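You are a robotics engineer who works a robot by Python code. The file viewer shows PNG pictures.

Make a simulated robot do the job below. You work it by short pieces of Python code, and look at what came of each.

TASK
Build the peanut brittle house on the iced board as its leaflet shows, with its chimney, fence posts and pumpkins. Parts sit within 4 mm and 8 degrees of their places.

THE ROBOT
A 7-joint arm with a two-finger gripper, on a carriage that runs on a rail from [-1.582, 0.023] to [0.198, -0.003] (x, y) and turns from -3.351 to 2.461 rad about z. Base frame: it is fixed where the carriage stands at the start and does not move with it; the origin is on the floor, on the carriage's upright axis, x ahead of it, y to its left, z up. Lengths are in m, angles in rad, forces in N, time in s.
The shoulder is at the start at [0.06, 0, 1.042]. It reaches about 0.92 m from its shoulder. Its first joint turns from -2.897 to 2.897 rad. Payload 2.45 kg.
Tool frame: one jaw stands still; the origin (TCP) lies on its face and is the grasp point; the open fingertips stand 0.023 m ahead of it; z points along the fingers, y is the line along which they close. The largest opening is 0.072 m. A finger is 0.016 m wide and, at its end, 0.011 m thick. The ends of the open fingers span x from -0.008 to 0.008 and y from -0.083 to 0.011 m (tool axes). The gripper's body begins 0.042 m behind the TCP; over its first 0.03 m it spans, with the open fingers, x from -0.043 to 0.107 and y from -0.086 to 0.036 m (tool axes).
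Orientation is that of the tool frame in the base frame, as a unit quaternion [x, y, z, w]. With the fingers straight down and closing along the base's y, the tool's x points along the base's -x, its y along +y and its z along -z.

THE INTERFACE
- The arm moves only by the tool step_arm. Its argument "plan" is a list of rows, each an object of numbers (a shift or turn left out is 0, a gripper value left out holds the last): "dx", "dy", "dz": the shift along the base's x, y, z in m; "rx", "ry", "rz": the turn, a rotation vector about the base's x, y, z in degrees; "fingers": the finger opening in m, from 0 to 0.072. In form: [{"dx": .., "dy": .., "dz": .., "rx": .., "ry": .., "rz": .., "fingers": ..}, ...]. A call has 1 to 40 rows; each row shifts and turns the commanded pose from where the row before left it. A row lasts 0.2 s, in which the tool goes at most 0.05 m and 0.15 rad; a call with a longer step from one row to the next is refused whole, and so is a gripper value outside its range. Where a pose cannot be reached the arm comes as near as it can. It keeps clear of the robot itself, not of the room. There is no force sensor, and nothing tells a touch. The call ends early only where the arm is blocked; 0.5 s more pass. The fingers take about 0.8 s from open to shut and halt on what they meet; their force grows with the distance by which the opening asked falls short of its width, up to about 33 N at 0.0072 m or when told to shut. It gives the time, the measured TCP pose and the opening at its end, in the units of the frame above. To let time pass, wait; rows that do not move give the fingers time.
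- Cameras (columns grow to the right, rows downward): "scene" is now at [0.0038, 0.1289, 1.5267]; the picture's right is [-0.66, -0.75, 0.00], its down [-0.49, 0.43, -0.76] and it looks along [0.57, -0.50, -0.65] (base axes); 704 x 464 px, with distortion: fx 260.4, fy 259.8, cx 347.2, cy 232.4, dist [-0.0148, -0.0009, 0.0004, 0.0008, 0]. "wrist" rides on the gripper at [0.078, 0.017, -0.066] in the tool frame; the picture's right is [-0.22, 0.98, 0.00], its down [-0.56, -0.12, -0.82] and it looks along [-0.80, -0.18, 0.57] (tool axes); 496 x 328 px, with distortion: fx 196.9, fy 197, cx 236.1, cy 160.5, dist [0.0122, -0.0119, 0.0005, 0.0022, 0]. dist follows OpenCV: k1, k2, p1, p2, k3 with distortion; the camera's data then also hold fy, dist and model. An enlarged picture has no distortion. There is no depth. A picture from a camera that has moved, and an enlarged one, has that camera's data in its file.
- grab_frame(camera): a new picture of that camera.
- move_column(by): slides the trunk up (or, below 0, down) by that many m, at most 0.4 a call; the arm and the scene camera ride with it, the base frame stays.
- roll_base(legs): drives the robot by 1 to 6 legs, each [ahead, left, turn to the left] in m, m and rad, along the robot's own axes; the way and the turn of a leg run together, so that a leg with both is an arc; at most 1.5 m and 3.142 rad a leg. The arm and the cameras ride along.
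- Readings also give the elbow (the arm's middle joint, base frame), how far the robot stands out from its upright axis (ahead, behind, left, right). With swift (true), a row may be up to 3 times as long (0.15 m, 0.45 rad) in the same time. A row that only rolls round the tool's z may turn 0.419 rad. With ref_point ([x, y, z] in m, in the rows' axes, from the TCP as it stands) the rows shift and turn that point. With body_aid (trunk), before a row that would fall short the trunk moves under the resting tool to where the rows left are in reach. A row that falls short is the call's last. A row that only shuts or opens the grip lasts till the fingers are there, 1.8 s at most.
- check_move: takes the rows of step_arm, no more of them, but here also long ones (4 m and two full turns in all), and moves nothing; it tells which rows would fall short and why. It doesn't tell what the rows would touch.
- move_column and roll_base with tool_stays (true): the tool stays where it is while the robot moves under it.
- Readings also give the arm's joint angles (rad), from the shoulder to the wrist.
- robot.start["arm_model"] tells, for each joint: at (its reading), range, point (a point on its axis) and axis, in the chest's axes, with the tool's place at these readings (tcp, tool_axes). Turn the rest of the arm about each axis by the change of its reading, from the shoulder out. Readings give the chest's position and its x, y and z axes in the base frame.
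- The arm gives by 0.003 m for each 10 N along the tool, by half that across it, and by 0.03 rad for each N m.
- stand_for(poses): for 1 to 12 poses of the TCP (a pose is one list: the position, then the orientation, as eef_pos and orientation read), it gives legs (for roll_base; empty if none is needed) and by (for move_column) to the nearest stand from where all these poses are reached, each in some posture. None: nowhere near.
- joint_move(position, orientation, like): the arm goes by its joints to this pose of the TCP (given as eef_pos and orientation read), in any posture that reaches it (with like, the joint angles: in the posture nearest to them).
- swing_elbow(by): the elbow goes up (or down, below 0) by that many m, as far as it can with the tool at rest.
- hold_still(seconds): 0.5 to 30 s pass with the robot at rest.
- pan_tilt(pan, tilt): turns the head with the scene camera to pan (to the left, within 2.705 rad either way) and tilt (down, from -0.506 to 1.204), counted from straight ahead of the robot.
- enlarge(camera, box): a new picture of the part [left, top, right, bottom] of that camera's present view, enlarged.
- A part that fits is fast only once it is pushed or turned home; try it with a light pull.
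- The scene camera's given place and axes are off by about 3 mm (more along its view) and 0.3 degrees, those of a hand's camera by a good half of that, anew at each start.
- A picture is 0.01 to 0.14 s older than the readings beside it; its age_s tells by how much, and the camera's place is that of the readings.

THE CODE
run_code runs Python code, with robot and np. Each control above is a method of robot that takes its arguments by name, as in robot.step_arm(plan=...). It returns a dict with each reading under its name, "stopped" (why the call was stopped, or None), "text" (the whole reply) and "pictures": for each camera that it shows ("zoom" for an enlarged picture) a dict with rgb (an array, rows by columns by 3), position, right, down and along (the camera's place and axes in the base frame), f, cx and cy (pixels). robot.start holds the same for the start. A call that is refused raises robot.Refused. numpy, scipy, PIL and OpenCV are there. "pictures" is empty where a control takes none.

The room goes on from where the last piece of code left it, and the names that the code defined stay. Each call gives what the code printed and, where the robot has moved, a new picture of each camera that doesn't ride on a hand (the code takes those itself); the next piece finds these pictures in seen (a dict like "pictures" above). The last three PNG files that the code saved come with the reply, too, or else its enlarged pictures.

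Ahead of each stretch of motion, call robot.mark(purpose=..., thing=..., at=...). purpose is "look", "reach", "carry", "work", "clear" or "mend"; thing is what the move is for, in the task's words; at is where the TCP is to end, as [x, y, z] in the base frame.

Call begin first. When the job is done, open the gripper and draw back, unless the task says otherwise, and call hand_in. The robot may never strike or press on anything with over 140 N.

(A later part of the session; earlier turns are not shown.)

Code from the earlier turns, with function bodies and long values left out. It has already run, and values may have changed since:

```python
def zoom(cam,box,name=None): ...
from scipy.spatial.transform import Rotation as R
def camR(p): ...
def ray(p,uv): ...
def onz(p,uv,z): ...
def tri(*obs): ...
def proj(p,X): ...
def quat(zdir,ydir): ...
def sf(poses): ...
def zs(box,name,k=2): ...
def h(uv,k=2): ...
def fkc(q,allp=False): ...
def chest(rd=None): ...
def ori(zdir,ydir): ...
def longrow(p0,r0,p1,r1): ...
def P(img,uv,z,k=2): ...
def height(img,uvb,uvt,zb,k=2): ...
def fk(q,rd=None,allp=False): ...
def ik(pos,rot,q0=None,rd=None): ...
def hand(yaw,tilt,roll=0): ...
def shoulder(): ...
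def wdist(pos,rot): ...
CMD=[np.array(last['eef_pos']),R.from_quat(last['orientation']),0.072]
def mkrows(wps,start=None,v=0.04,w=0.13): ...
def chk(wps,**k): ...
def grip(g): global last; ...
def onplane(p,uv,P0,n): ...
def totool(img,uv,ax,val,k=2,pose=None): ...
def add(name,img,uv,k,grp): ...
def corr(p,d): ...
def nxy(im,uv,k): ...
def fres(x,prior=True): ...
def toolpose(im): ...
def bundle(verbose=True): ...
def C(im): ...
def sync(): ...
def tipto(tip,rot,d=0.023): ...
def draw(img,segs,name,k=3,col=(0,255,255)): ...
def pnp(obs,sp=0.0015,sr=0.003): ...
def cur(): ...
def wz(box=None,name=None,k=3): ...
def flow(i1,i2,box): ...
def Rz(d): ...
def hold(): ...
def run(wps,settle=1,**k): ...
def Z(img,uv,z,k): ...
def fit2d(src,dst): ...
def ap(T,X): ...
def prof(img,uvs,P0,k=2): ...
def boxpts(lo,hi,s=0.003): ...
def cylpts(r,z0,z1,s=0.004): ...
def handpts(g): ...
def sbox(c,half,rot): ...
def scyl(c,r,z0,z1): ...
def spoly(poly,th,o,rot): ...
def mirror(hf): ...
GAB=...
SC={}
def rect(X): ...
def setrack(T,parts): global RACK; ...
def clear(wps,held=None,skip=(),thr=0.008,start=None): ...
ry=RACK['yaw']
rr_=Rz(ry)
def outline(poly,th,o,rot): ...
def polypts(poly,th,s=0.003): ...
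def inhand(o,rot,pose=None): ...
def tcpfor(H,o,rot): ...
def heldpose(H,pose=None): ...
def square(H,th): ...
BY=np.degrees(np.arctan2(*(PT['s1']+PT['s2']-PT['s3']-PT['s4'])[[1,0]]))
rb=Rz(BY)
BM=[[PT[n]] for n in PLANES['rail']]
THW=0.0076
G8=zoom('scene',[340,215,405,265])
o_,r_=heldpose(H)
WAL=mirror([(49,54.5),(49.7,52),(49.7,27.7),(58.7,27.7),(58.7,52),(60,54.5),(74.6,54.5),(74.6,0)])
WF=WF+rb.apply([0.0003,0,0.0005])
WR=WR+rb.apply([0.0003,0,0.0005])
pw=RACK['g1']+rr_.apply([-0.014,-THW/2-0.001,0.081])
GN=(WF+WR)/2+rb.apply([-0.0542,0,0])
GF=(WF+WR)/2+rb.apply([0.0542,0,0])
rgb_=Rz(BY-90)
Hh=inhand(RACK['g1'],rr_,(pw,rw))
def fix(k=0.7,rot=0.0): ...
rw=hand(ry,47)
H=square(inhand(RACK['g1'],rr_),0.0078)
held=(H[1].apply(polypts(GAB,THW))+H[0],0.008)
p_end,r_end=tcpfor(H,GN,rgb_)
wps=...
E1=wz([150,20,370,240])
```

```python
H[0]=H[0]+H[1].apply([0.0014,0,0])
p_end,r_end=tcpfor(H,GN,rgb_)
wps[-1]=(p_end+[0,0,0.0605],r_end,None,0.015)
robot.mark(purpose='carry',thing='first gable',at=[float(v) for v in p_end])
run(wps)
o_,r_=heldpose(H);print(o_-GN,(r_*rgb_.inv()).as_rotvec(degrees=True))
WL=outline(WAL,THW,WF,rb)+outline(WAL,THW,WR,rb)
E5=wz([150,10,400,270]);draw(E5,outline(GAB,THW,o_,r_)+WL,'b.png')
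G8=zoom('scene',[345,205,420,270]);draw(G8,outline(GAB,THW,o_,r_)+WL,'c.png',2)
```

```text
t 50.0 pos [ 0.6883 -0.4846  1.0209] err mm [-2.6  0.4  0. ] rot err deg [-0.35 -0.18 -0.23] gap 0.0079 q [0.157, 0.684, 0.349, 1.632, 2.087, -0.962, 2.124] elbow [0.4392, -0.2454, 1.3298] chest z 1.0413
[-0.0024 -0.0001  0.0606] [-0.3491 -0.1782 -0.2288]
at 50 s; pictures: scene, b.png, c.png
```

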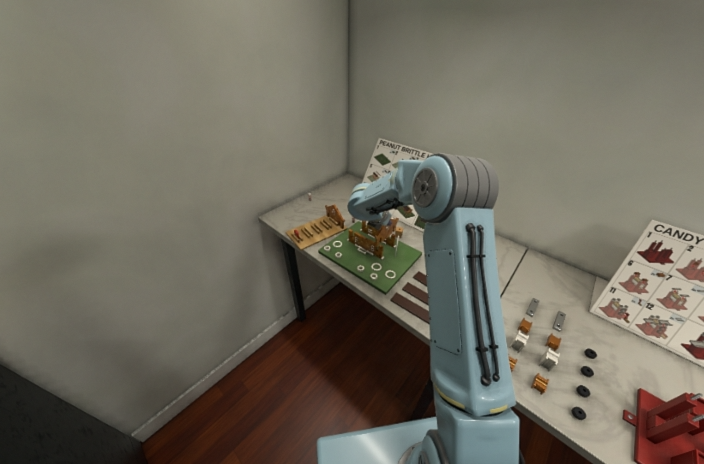

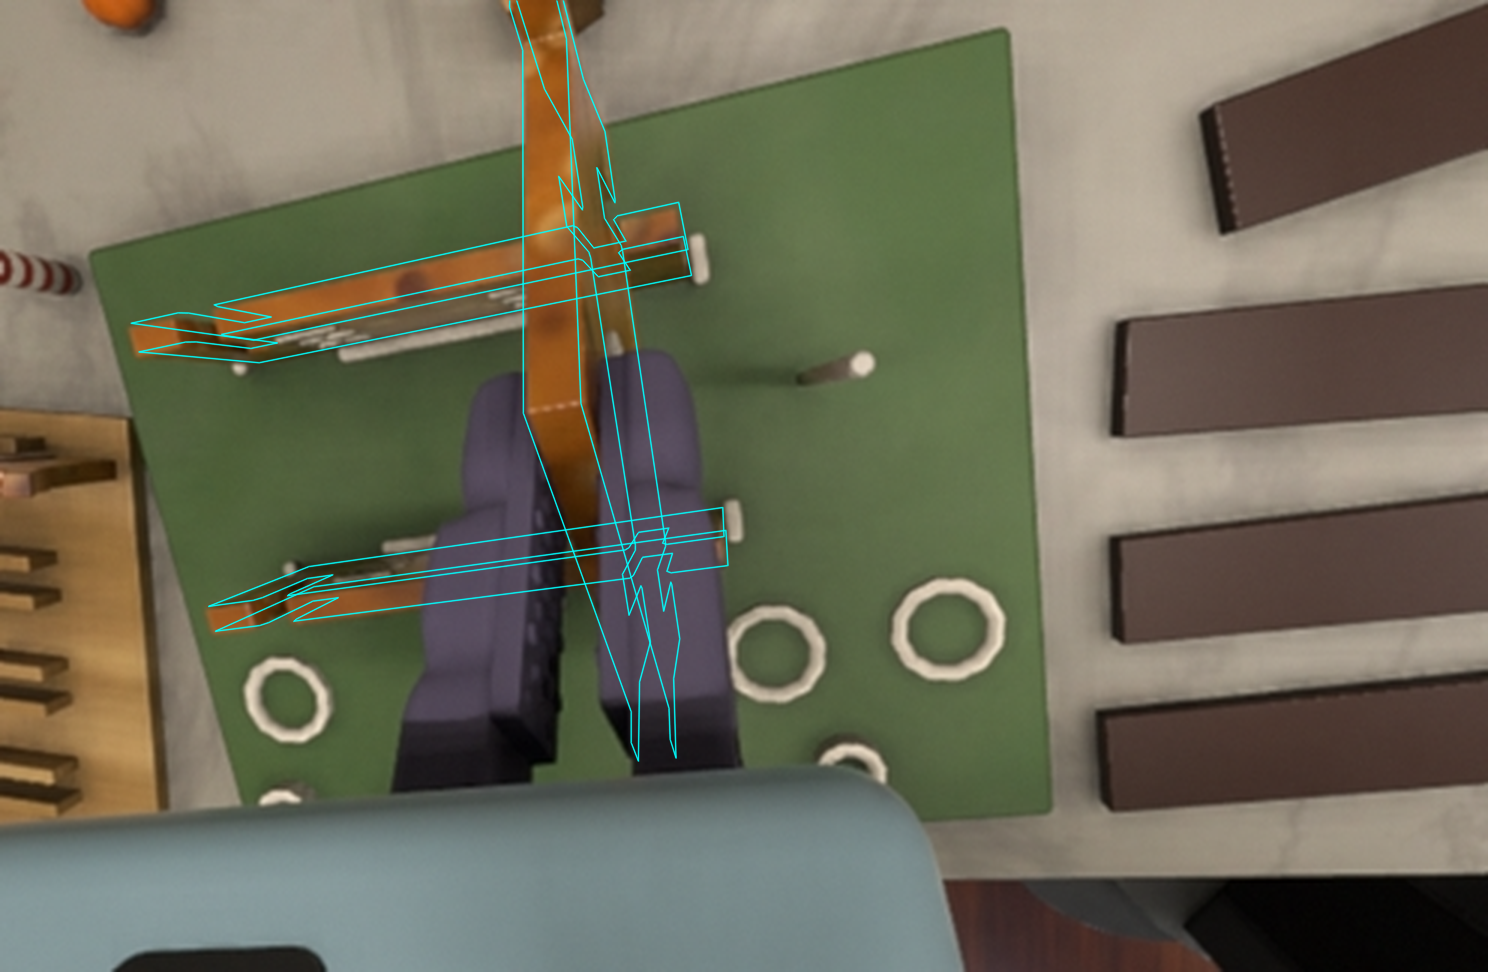

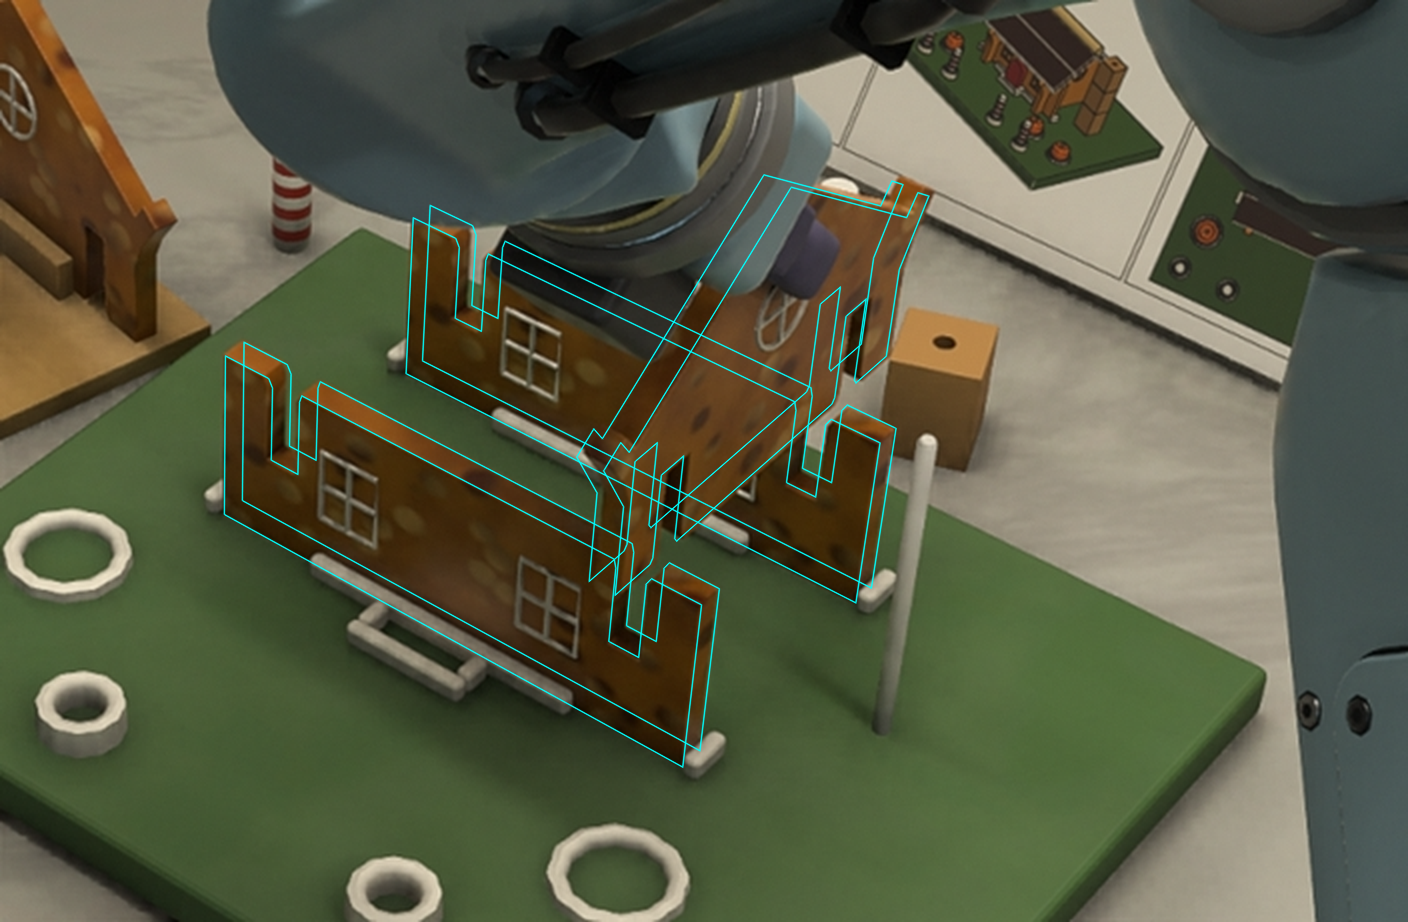

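```python
def servo(H,o,rot,pose=None):
    """commanded pose that brings the held thing to o, rot, allowing for the arm's present error"""
    tp,tr=pose or cur();p1,r1=tcpfor(H,o,rot);dr=r1*tr.inv()
    return CMD[0]+(p1-tp),dr*CMD[1]
p1,r1=servo(H,GN+[0.0004,0.0004,0.0562],rgb_)
run([(p1,r1,None,0.003)])
o_,r_=heldpose(H);print(o_-GN,(r_*rgb_.inv()).as_rotvec(degrees=True))
E5=wz([205,25,295,115]);draw(E5,outline(GAB,THW,o_,r_)+WL,'b.png')
G8=zoom('scene',[368,225,408,260]);draw(G8,outline(GAB,THW,o_,r_)+WL,'c.png',2)
```

```text
t 50.7 pos [ 0.6915 -0.4853  1.0178] err mm [-2.4 -0.4  1.2] rot err deg [ 0.03 -0.34 -0.44] gap 0.0079 q [0.157, 0.696, 0.353, 1.618, 2.1, -0.962, 2.112] elbow [0.4413, -0.2497, 1.3298] chest z 1.0413
[0.0008 0.0001 0.0573] [ 0.3746 -0.1631 -0.2104]
at 51 s; pictures: scene, b.png, c.png
```

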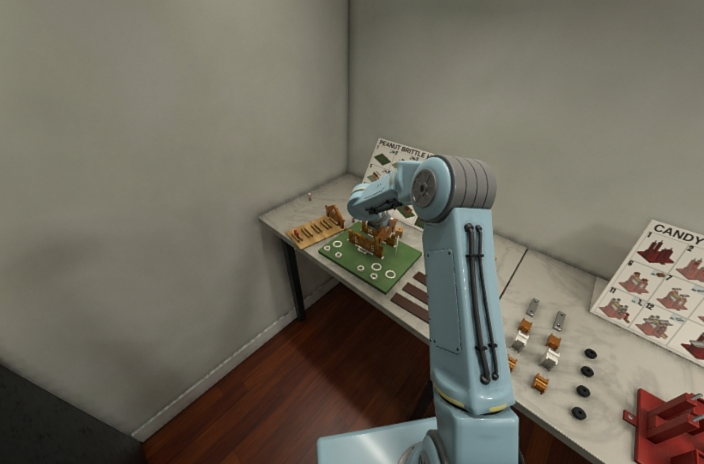

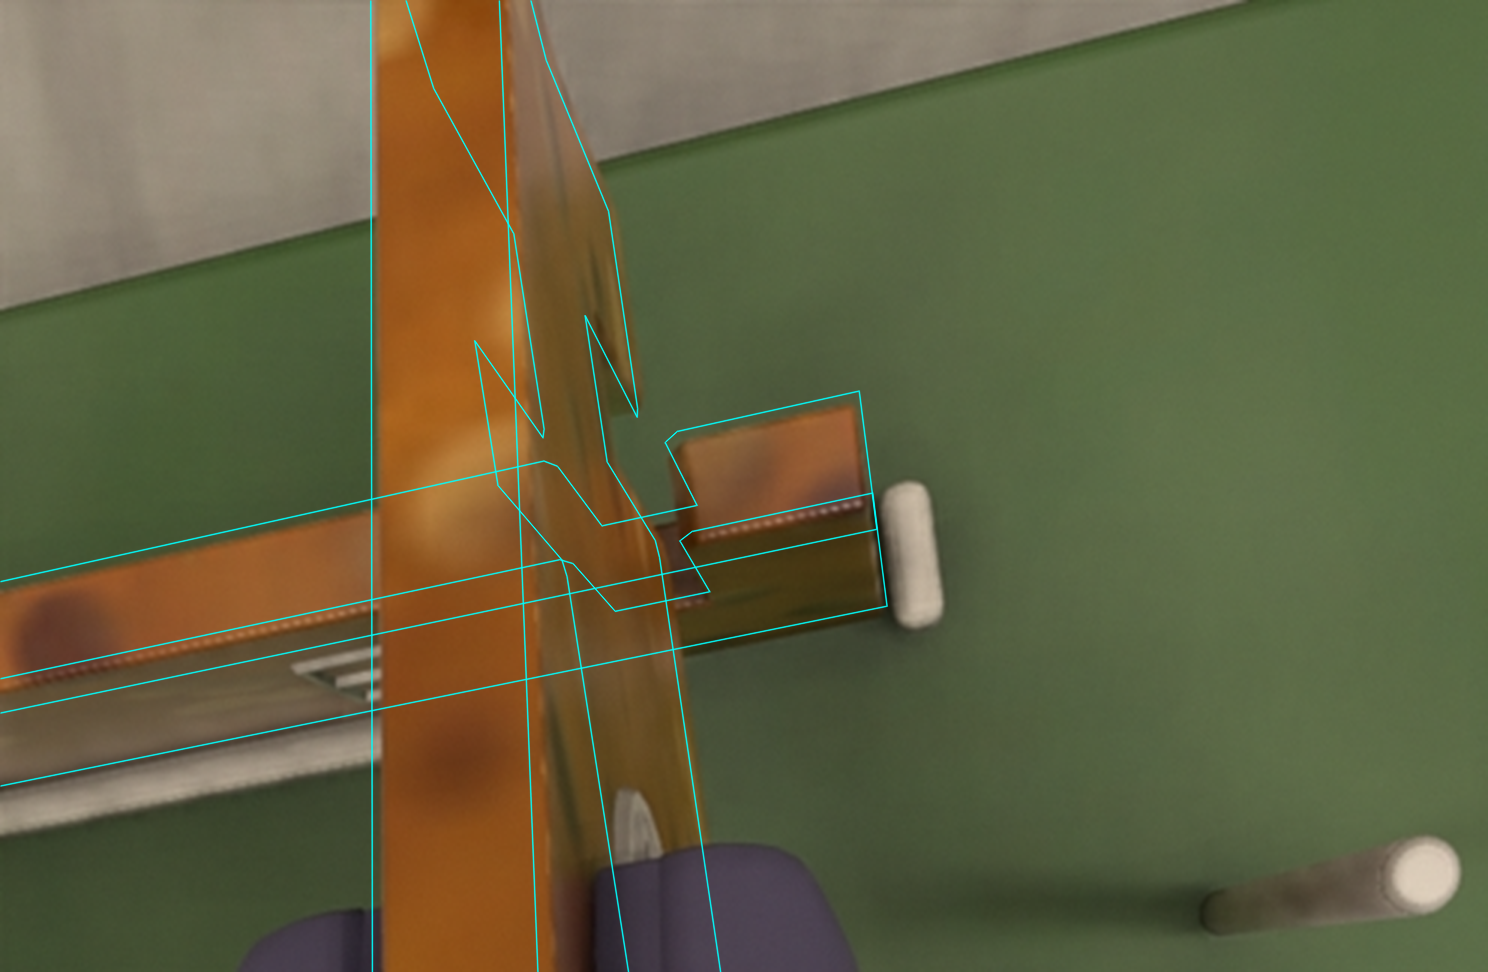

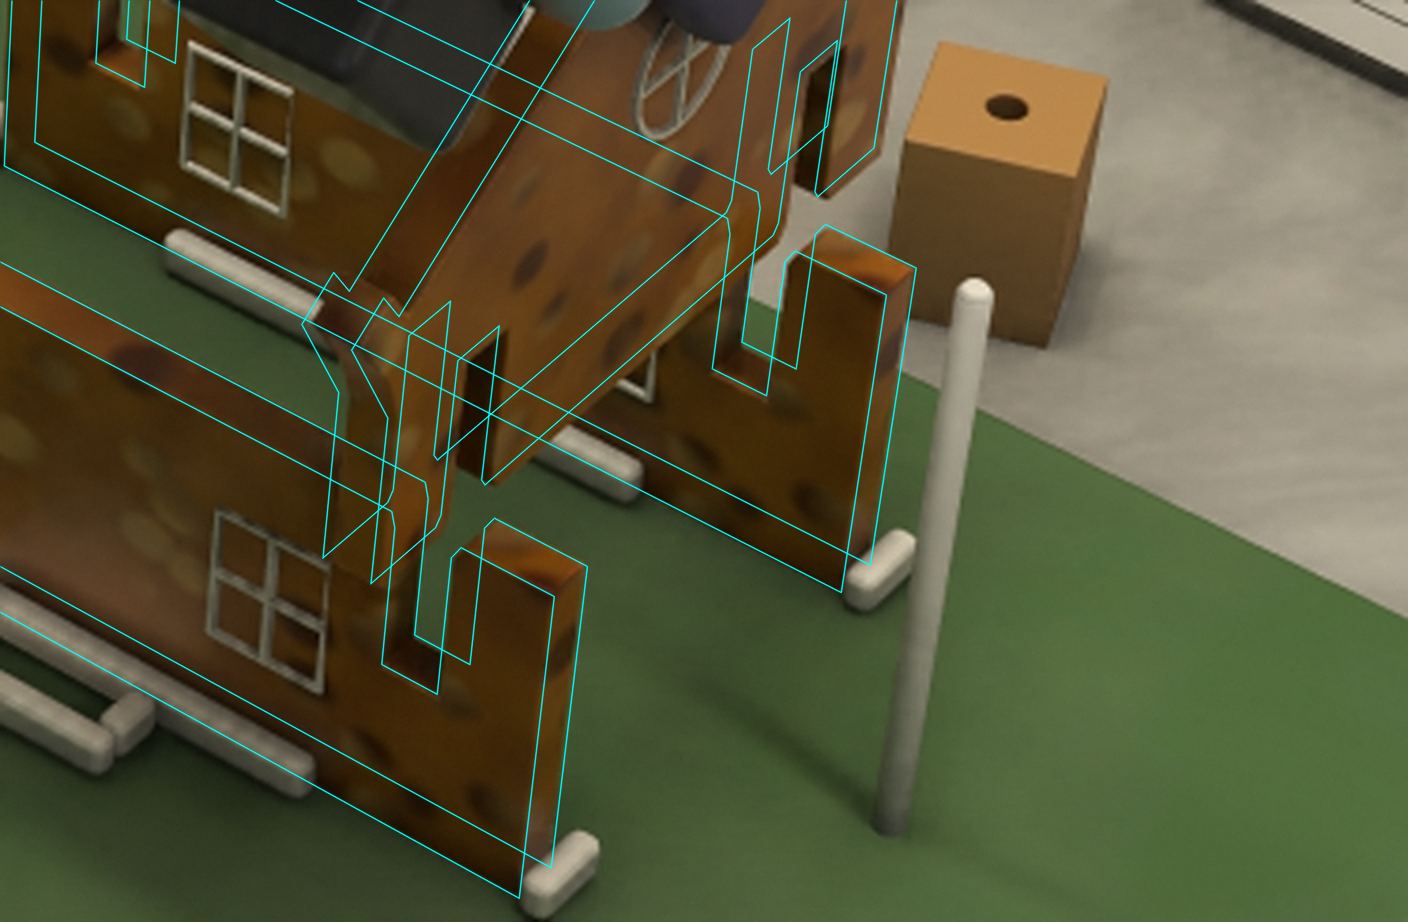

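```python
H[0][1]+=0.0005
p1,r1=servo(H,GN+[0.0002,0.0009,0.030],rgb_)
r1=R.from_rotvec(0.5*(r1*CMD[1].inv()).as_rotvec())*CMD[1]
run([(p1,r1,None,0.009)])
o_,r_=heldpose(H);print(o_-GN,(r_*rgb_.inv()).as_rotvec(degrees=True))
E5=wz([205,25,295,115]);draw(E5,outline(GAB,THW,o_,r_)+WL,'b.png')
G8=zoom('scene',[368,225,408,260]);draw(G8,outline(GAB,THW,o_,r_),'c.png',2)
```

```text
t 52.0 pos [ 0.6945 -0.484   0.9889] err mm [ 0.5 -0.3 -0.3] rot err deg [-0.15 -0.03 -0.15] gap 0.0079 q [0.131, 0.737, 0.319, 1.635, 2.032, -0.93, 2.175] elbow [0.4507, -0.2511, 1.3188] chest z 1.0413
[0.0028 0.001  0.0284] [0.0093 0.2303 0.1876]
at 52 s; pictures: scene, b.png, c.png
```

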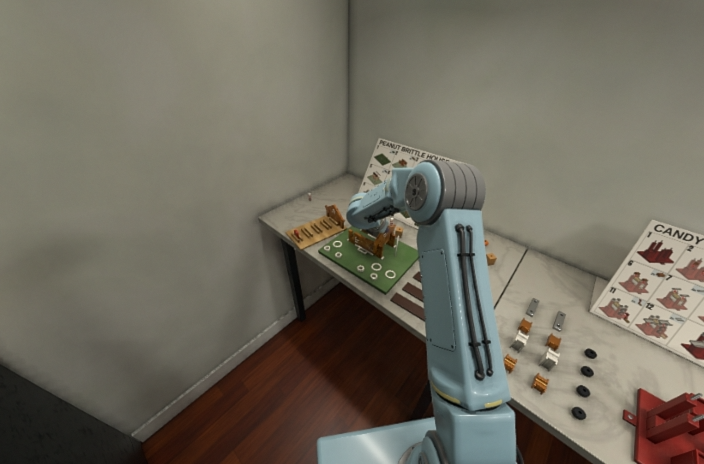

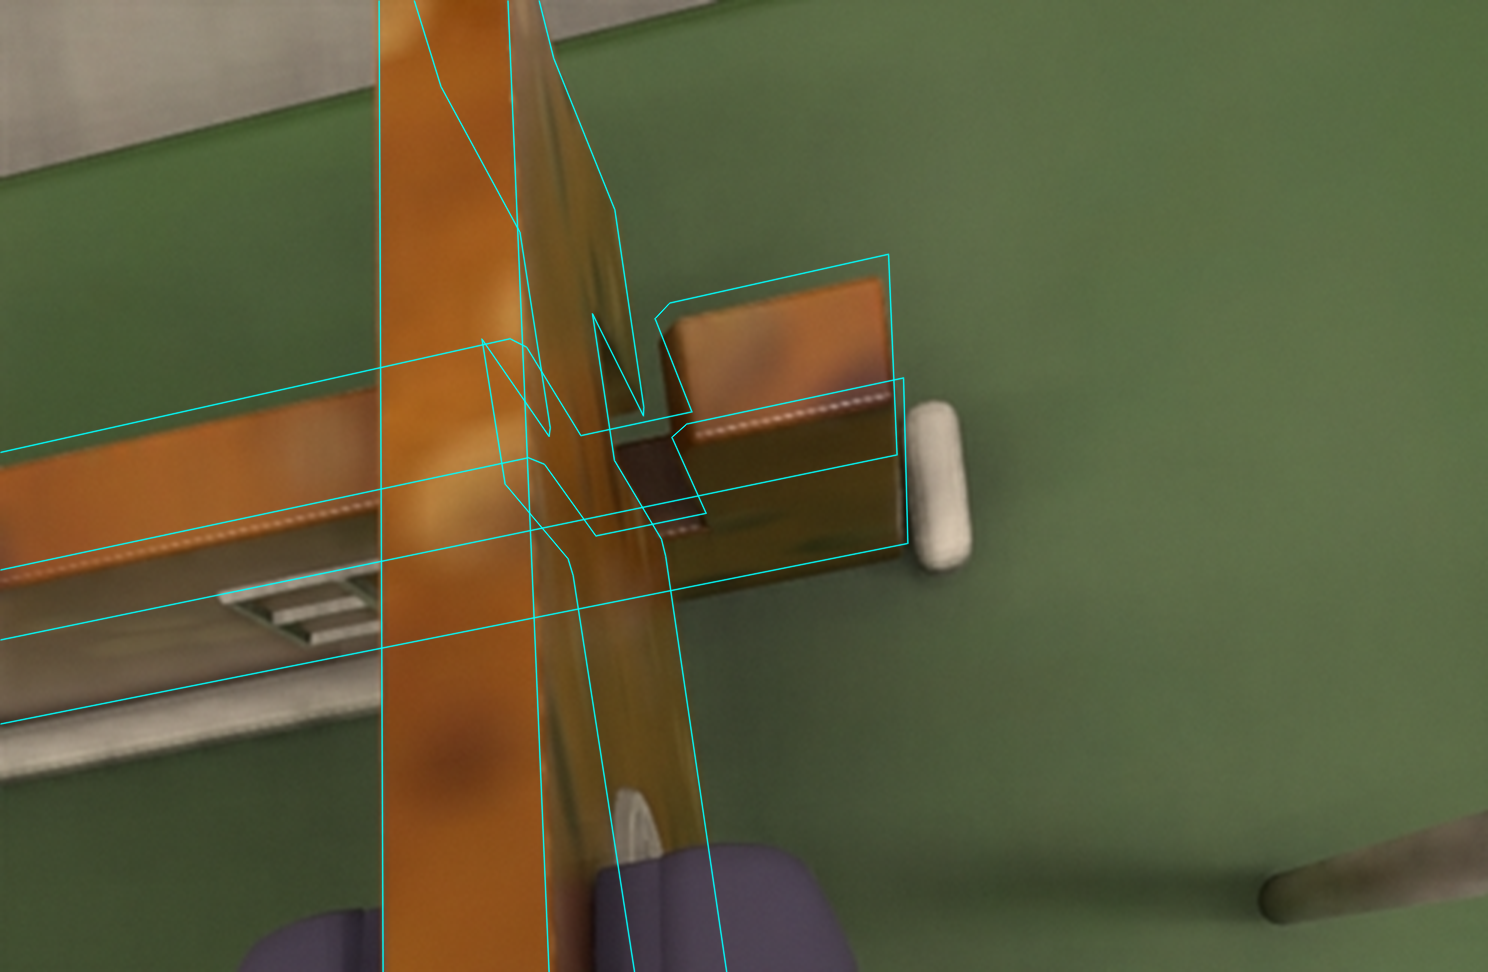

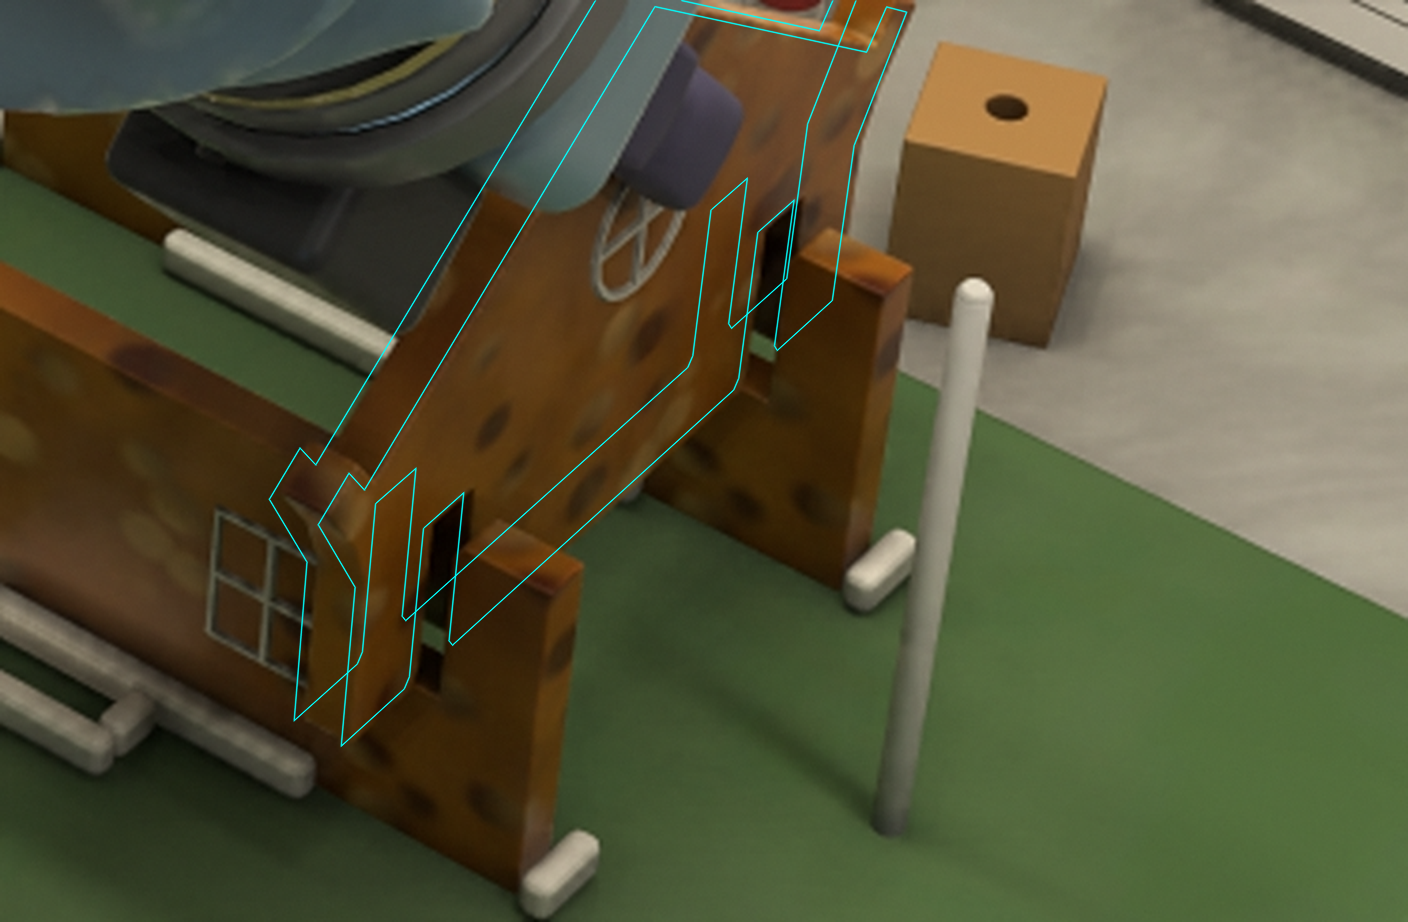

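```python
p1=CMD[0]+np.array([-0.0021,0.0002,0.0])
run([(p1,CMD[1]),(p1+[0,0,-0.008],CMD[1],None,0.003)])
o_,r_=heldpose(H);print(o_-GN,(r_*rgb_.inv()).as_rotvec(degrees=True))
if o_[2]-GN[2]<0.0225:
    run([(CMD[0]+[0,0,-(o_[2]-GN[2])+0.0003],CMD[1],None,0.006)])
    o_,r_=heldpose(H);print(o_-GN,(r_*rgb_.inv()).as_rotvec(degrees=True))
E5=wz([205,15,295,115]);draw(E5,outline(GAB,THW,o_,r_)+WL,'b.png')
G8=zoom('scene',[368,225,408,260]);draw(G8,outline(GAB,THW,GN,rgb_),'c.png',2)
```

```text
t 53.1 pos [ 0.6909 -0.4837  0.9821] err mm [-1.  -0.3  0.9] rot err deg [-0.14  0.06 -0.08] gap 0.0079 q [0.129, 0.742, 0.311, 1.651, 2.009, -0.918, 2.196] elbow [0.4541, -0.2566, 1.3162] chest z 1.0413
[-0.0009  0.0013  0.0217] [0.0259 0.3176 0.2557]
t 54.3 pos [ 0.6911 -0.4835  0.961 ] err mm [-0.8 -0.1  1.2] rot err deg [-0.17  0.06 -0.08] gap 0.0079 q [0.113, 0.773, 0.286, 1.662, 1.96, -0.894, 2.248] elbow [0.4603, -0.2579, 1.3084] chest z 1.0413
[-0.0007  0.0014  0.0006] [-0.0036  0.3205  0.2569]
at 54 s; pictures: scene, b.png, c.png
```

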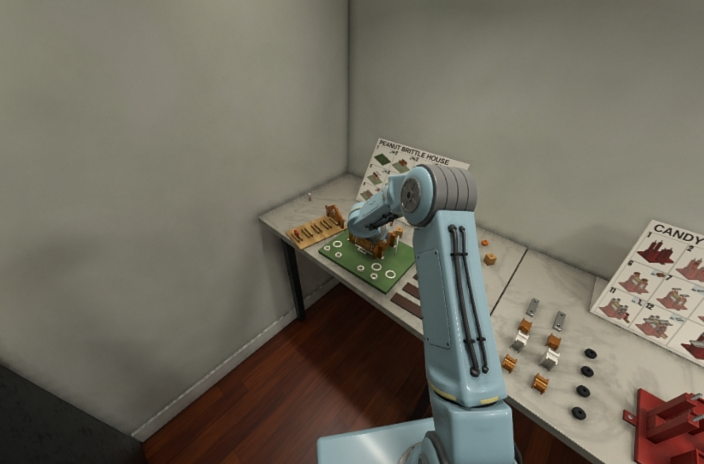

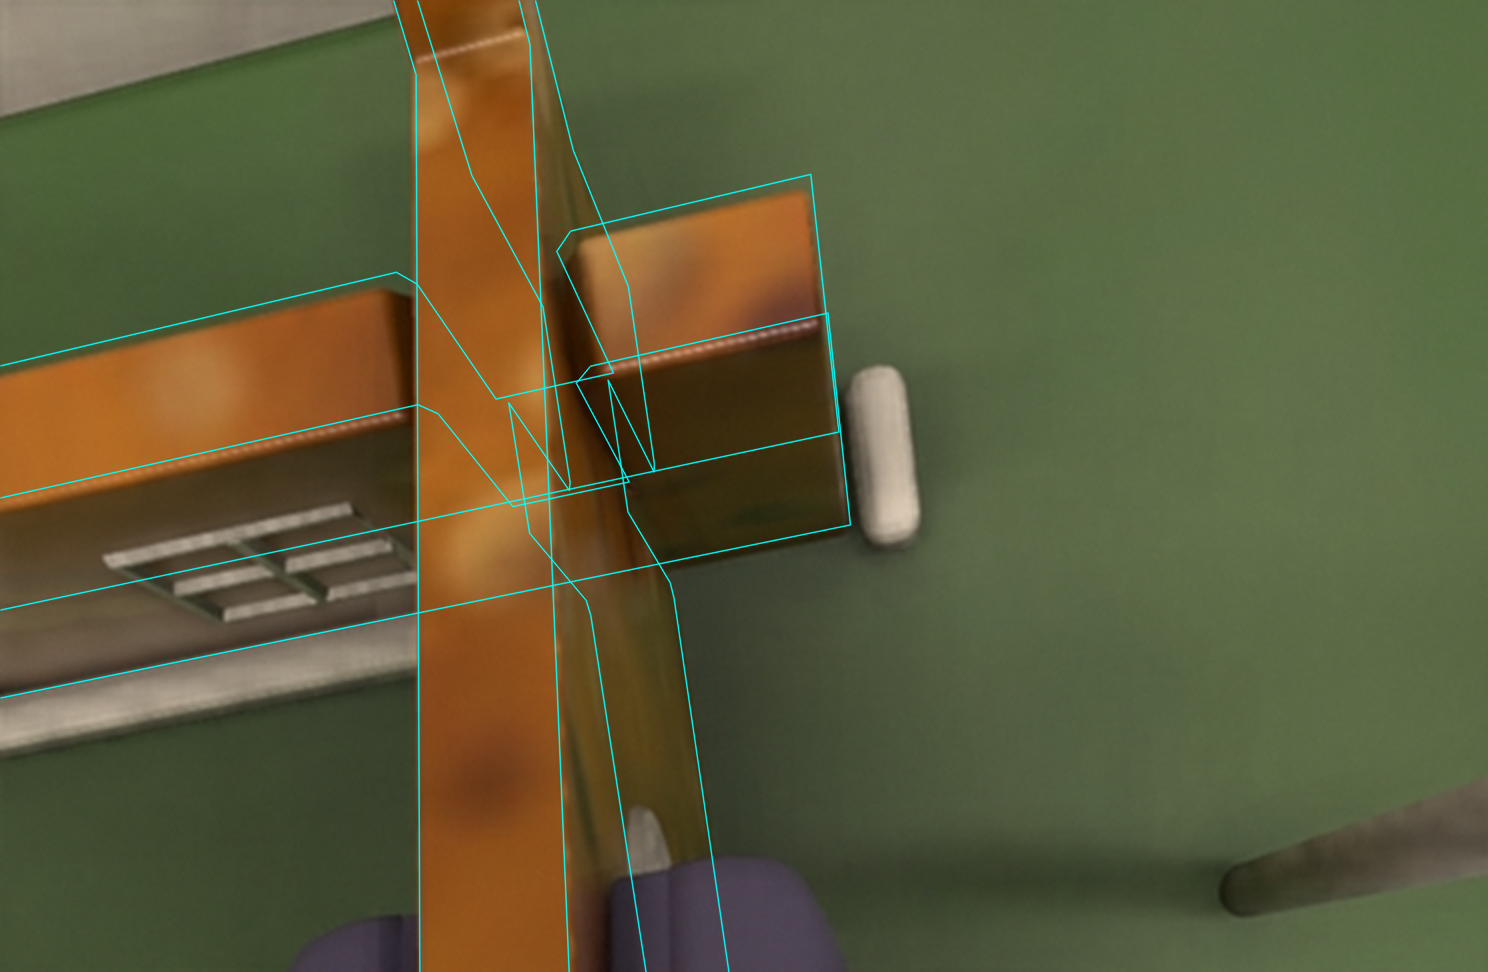

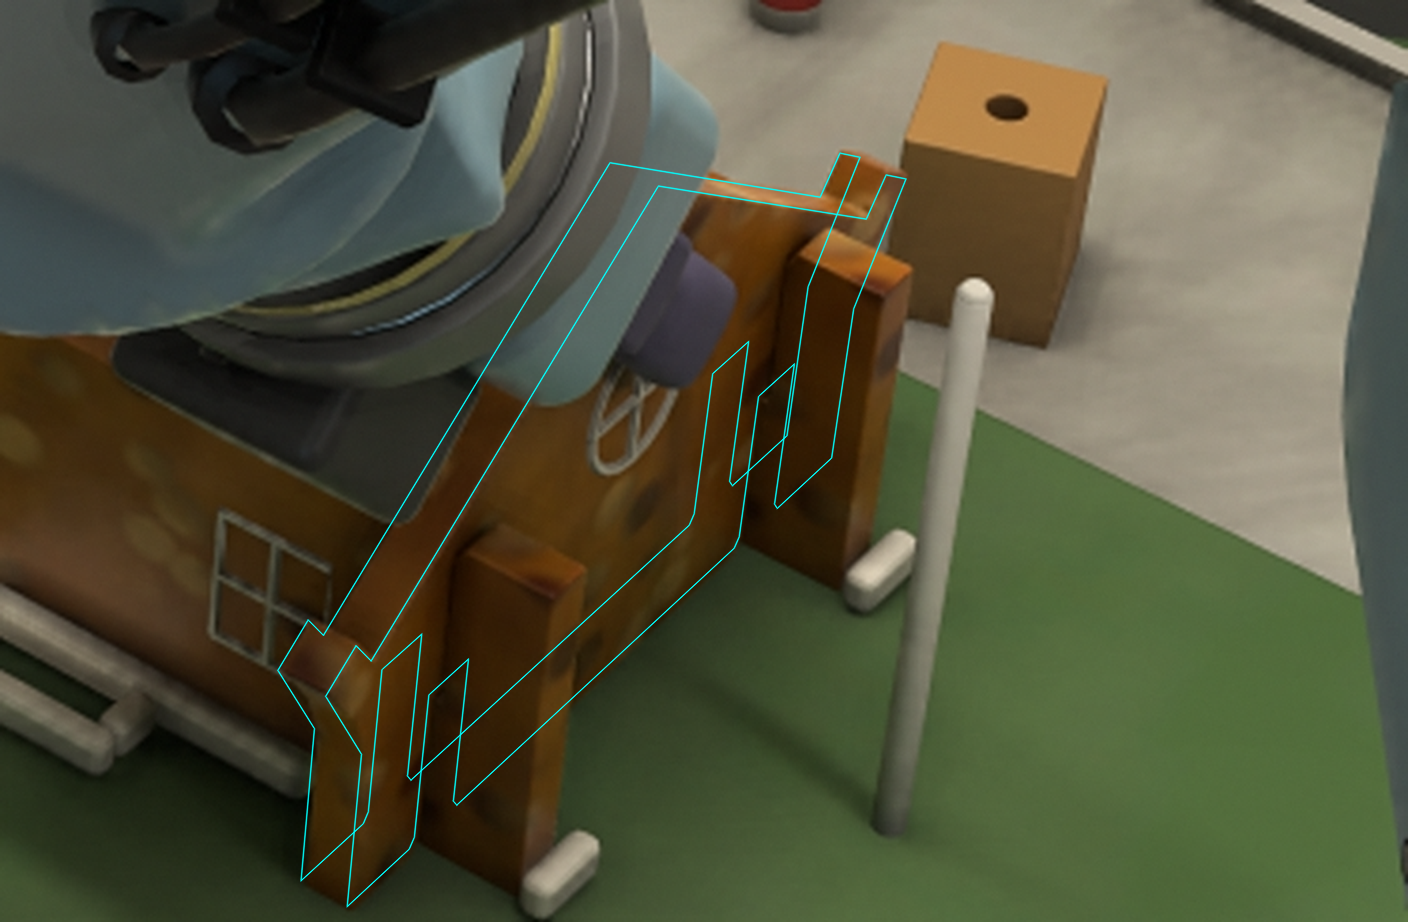

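```python
SC['gn']=spoly(GAB,THW,GN,rgb_)
robot.mark(purpose='clear',thing='first gable',at=[float(v) for v in CMD[0]+[-0.002,0.012,0.04]])
grip(0.024)
fix(0.6,0.5)
rw=hand(ry,39);pw=RACK['g2']+rr_.apply([-0.014,-THW/2-0.001,0.080]);print(wdist(pw,rw))
wps=[(CMD[0]+[-0.0015,0.001,0.004],CMD[1]),(CMD[0]+[-0.002,0.012,0.042],CMD[1]),(np.array([0.80,-0.49,1.012]),hand(-48,43)),(np.array([0.89,-0.505,1.0]),hand(-18,40)),(pw+rr_.apply([-0.016,-0.002,0.028]),rw)]
clear(wps+[(pw,rw)]);chk(wps+[(pw,rw)])
Hh=inhand(RACK['g2'],rr_,(pw,rw))
chk(wps+[(pw,rw),(pw+[0,0,0.03],rw),tcpfor(Hh,(0.90,-0.50,0.955),Rz(-35)),tcpfor(Hh,GF+[0,0,0.062],rgb_),tcpfor(Hh,GF,rgb_)])
run(wps[:2],settle=0)
robot.mark(purpose='reach',thing='second gable',at=[float(v) for v in pw])
run(wps[2:])
E1=wz([150,20,370,240])
draw(E1,outline(GAB,THW,RACK['g2'],rr_),'b.png')
```

```text
gap 0.024 err mm [-0.8 -0.1  1.2] rot err deg [-0.16  0.06 -0.08] None
0.7203697733992966
clearance [(('fix', 'gn'), (0.001, '2/57')), (('fix', 'g2'), (0.0012, '57/57'))]
16 rows; max wrist dist 0.7204 every row is in reach
31 rows; max wrist dist 0.7219 every row is in reach
t 55.8 pos [ 0.6883 -0.4714  1.0034] err mm [-1.1  0.1  0.8] rot err deg [-0.09 -0.04  0.06] gap 0.024 q [0.115, 0.688, 0.309, 1.679, 2.054, -0.927, 2.173] elbow [0.446, -0.24, 1.3304] chest z 1.0418
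t 58.8 pos [ 0.9246 -0.5162  0.9765] err mm [-1.6 -1.4 -0.8] rot err deg [ 0.28 -0.06  0.05] gap 0.024 q [0.309, 1.398, 1.274, 0.745, 2.22, -0.717, 0.028] elbow [0.4853, -0.3596, 1.1002] chest z 1.0423
at 59 s; pictures: scene, b.png
```

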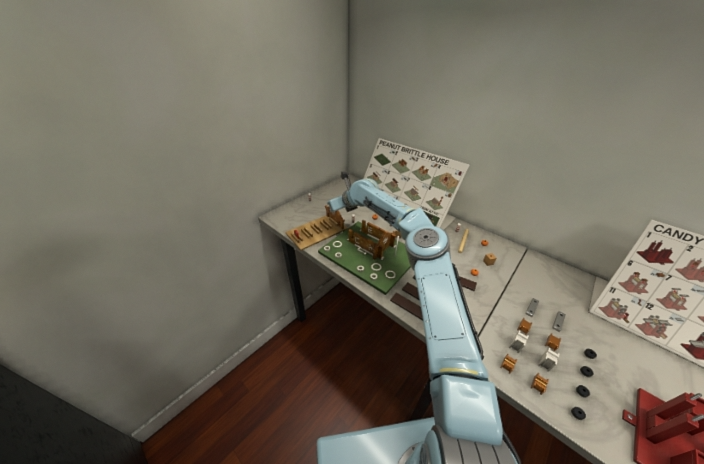

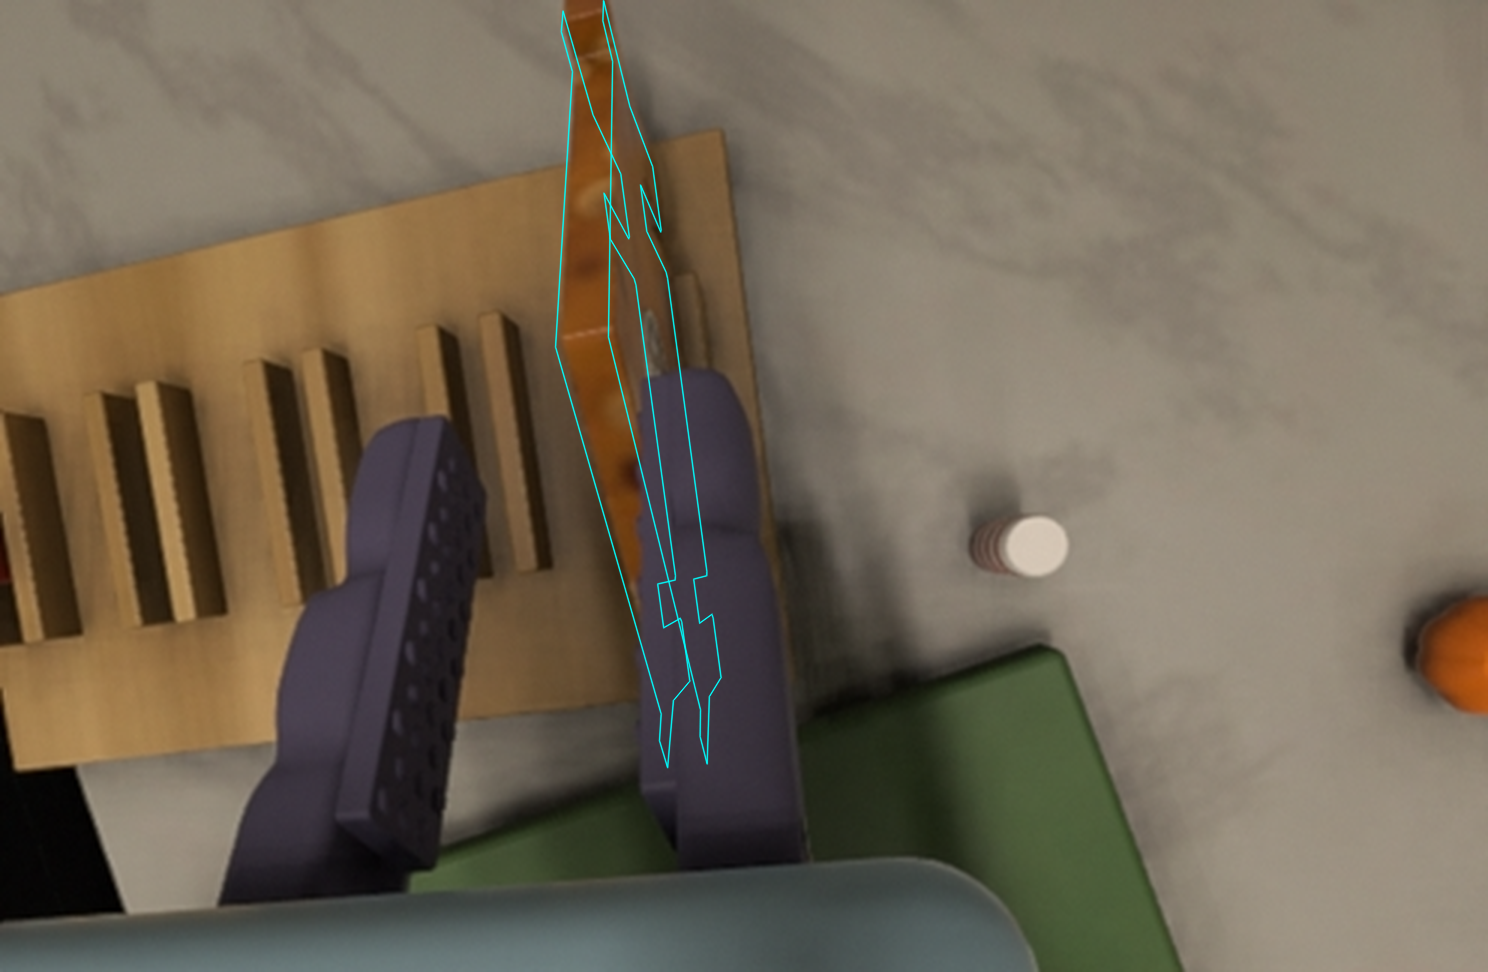

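```python
fix(0.5,0.5)
run([(pw,rw,None,0.015)])
grip(0.002)
H=square(inhand(RACK['g2'],rr_),0.0068);H[0]=H[0]+H[1].apply([0.0014,0,0]);print(H[0])
del SC['g2']
held=(H[1].apply(polypts(GAB,THW))+H[0],0.008)
p_end,r_end=tcpfor(H,GF+[0,0.0008,0],rgb_)
wps=[(CMD[0]+np.array([0,0,0.02]),CMD[1],None,0.012),tcpfor(H,(0.94,-0.505,0.93),Rz(-18)),tcpfor(H,(0.895,-0.495,0.953),Rz(-42)),tcpfor(H,GF+[0.012,0,0.07],Rz(BY-86)),(p_end+[0,0,0.058],r_end,None,0.012)]
clear(wps+[(p_end,r_end)],held);chk(wps+[(p_end,r_end)])
E1=wz([150,20,370,240]);draw(E1,outline(GAB,THW,*heldpose(H)),'b.png')
```

```text
t 59.9 pos [ 0.9418 -0.5153  0.9482] err mm [-0.5  0.8 -1.1] rot err deg [ 0.26 -0.01  0.07] gap 0.024 q [0.239, 1.466, 1.302, 0.613, 2.231, -0.73, -0.051] elbow [0.5105, -0.3436, 1.072] chest z 1.0423
gap 0.0079 err mm [-0.5  1.  -0.2] rot err deg [ 0.23 -0.03  0.14] None
[-0.0519 -0.0034  0.0627]
clearance [(('held', 'rail_g2'), (-0.0052, '1/49')), (('held', 'board'), (-0.0002, '49/49')), (('held', 'wr'), (0.0, '45/49')), (('held', 'wf'), (-0.0, '49/49')), (('held', 'rack'), (0.0052, '1/49'))]
18 rows; max wrist dist 0.7209 every row is in reach
at 61 s; pictures: scene, b.png
```

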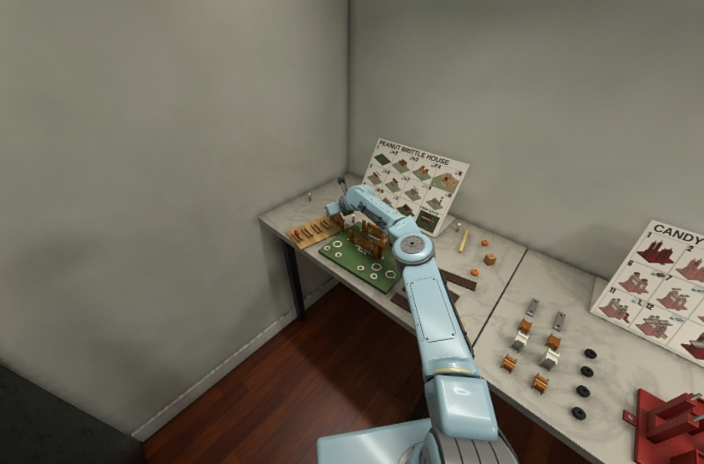

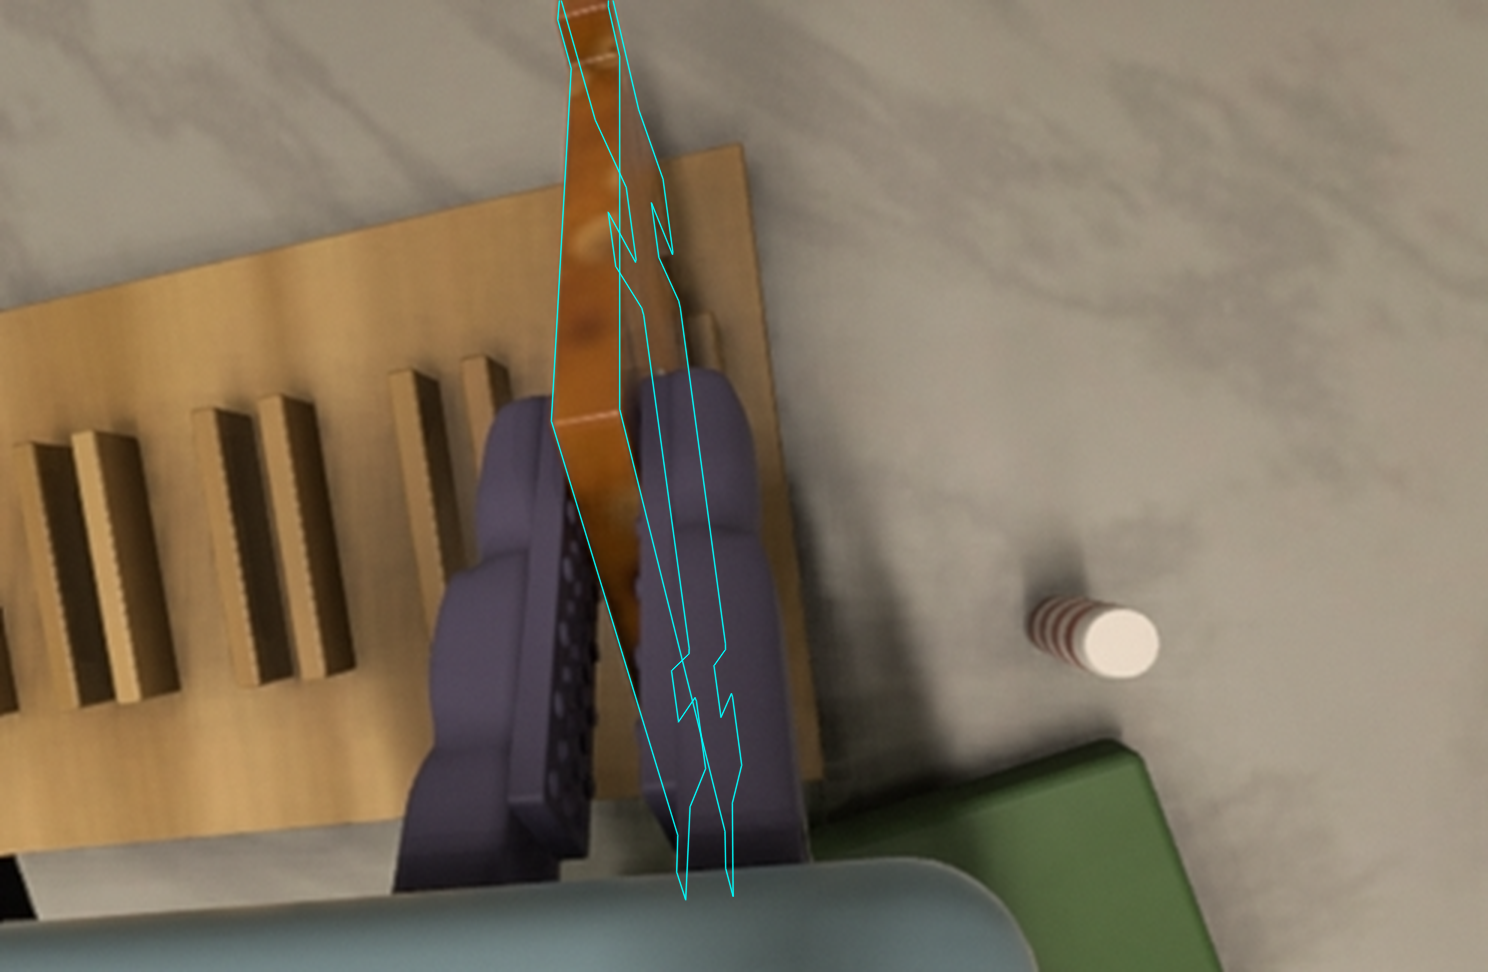

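```python
robot.mark(purpose='carry',thing='second gable',at=[float(v) for v in p_end])
run(wps,settle=2)
o_,r_=heldpose(H);print(o_-GF,(r_*rgb_.inv()).as_rotvec(degrees=True))
E5=wz([180,35,330,215]);draw(E5,outline(GAB,THW,o_,r_)+WL,'b.png')
G8=zoom('scene',[340,210,395,255]);draw(G8,outline(GAB,THW,o_,r_)+WL,'c.png',2)
```

```text
t 64.3 pos [ 0.8    -0.479   1.0175] err mm [0.2 0.5 1.2] rot err deg [-0.08 -0.07 -0.41] gap 0.0079 q [-0.054, 0.892, 0.286, 1.26, 2.129, -1.161, 2.161] elbow [0.5198, -0.2357, 1.2683] chest z 1.0426
[0.0002 0.0012 0.0593] [-0.0803 -0.0666 -0.4059]
at 64 s; pictures: scene, b.png, c.png
```

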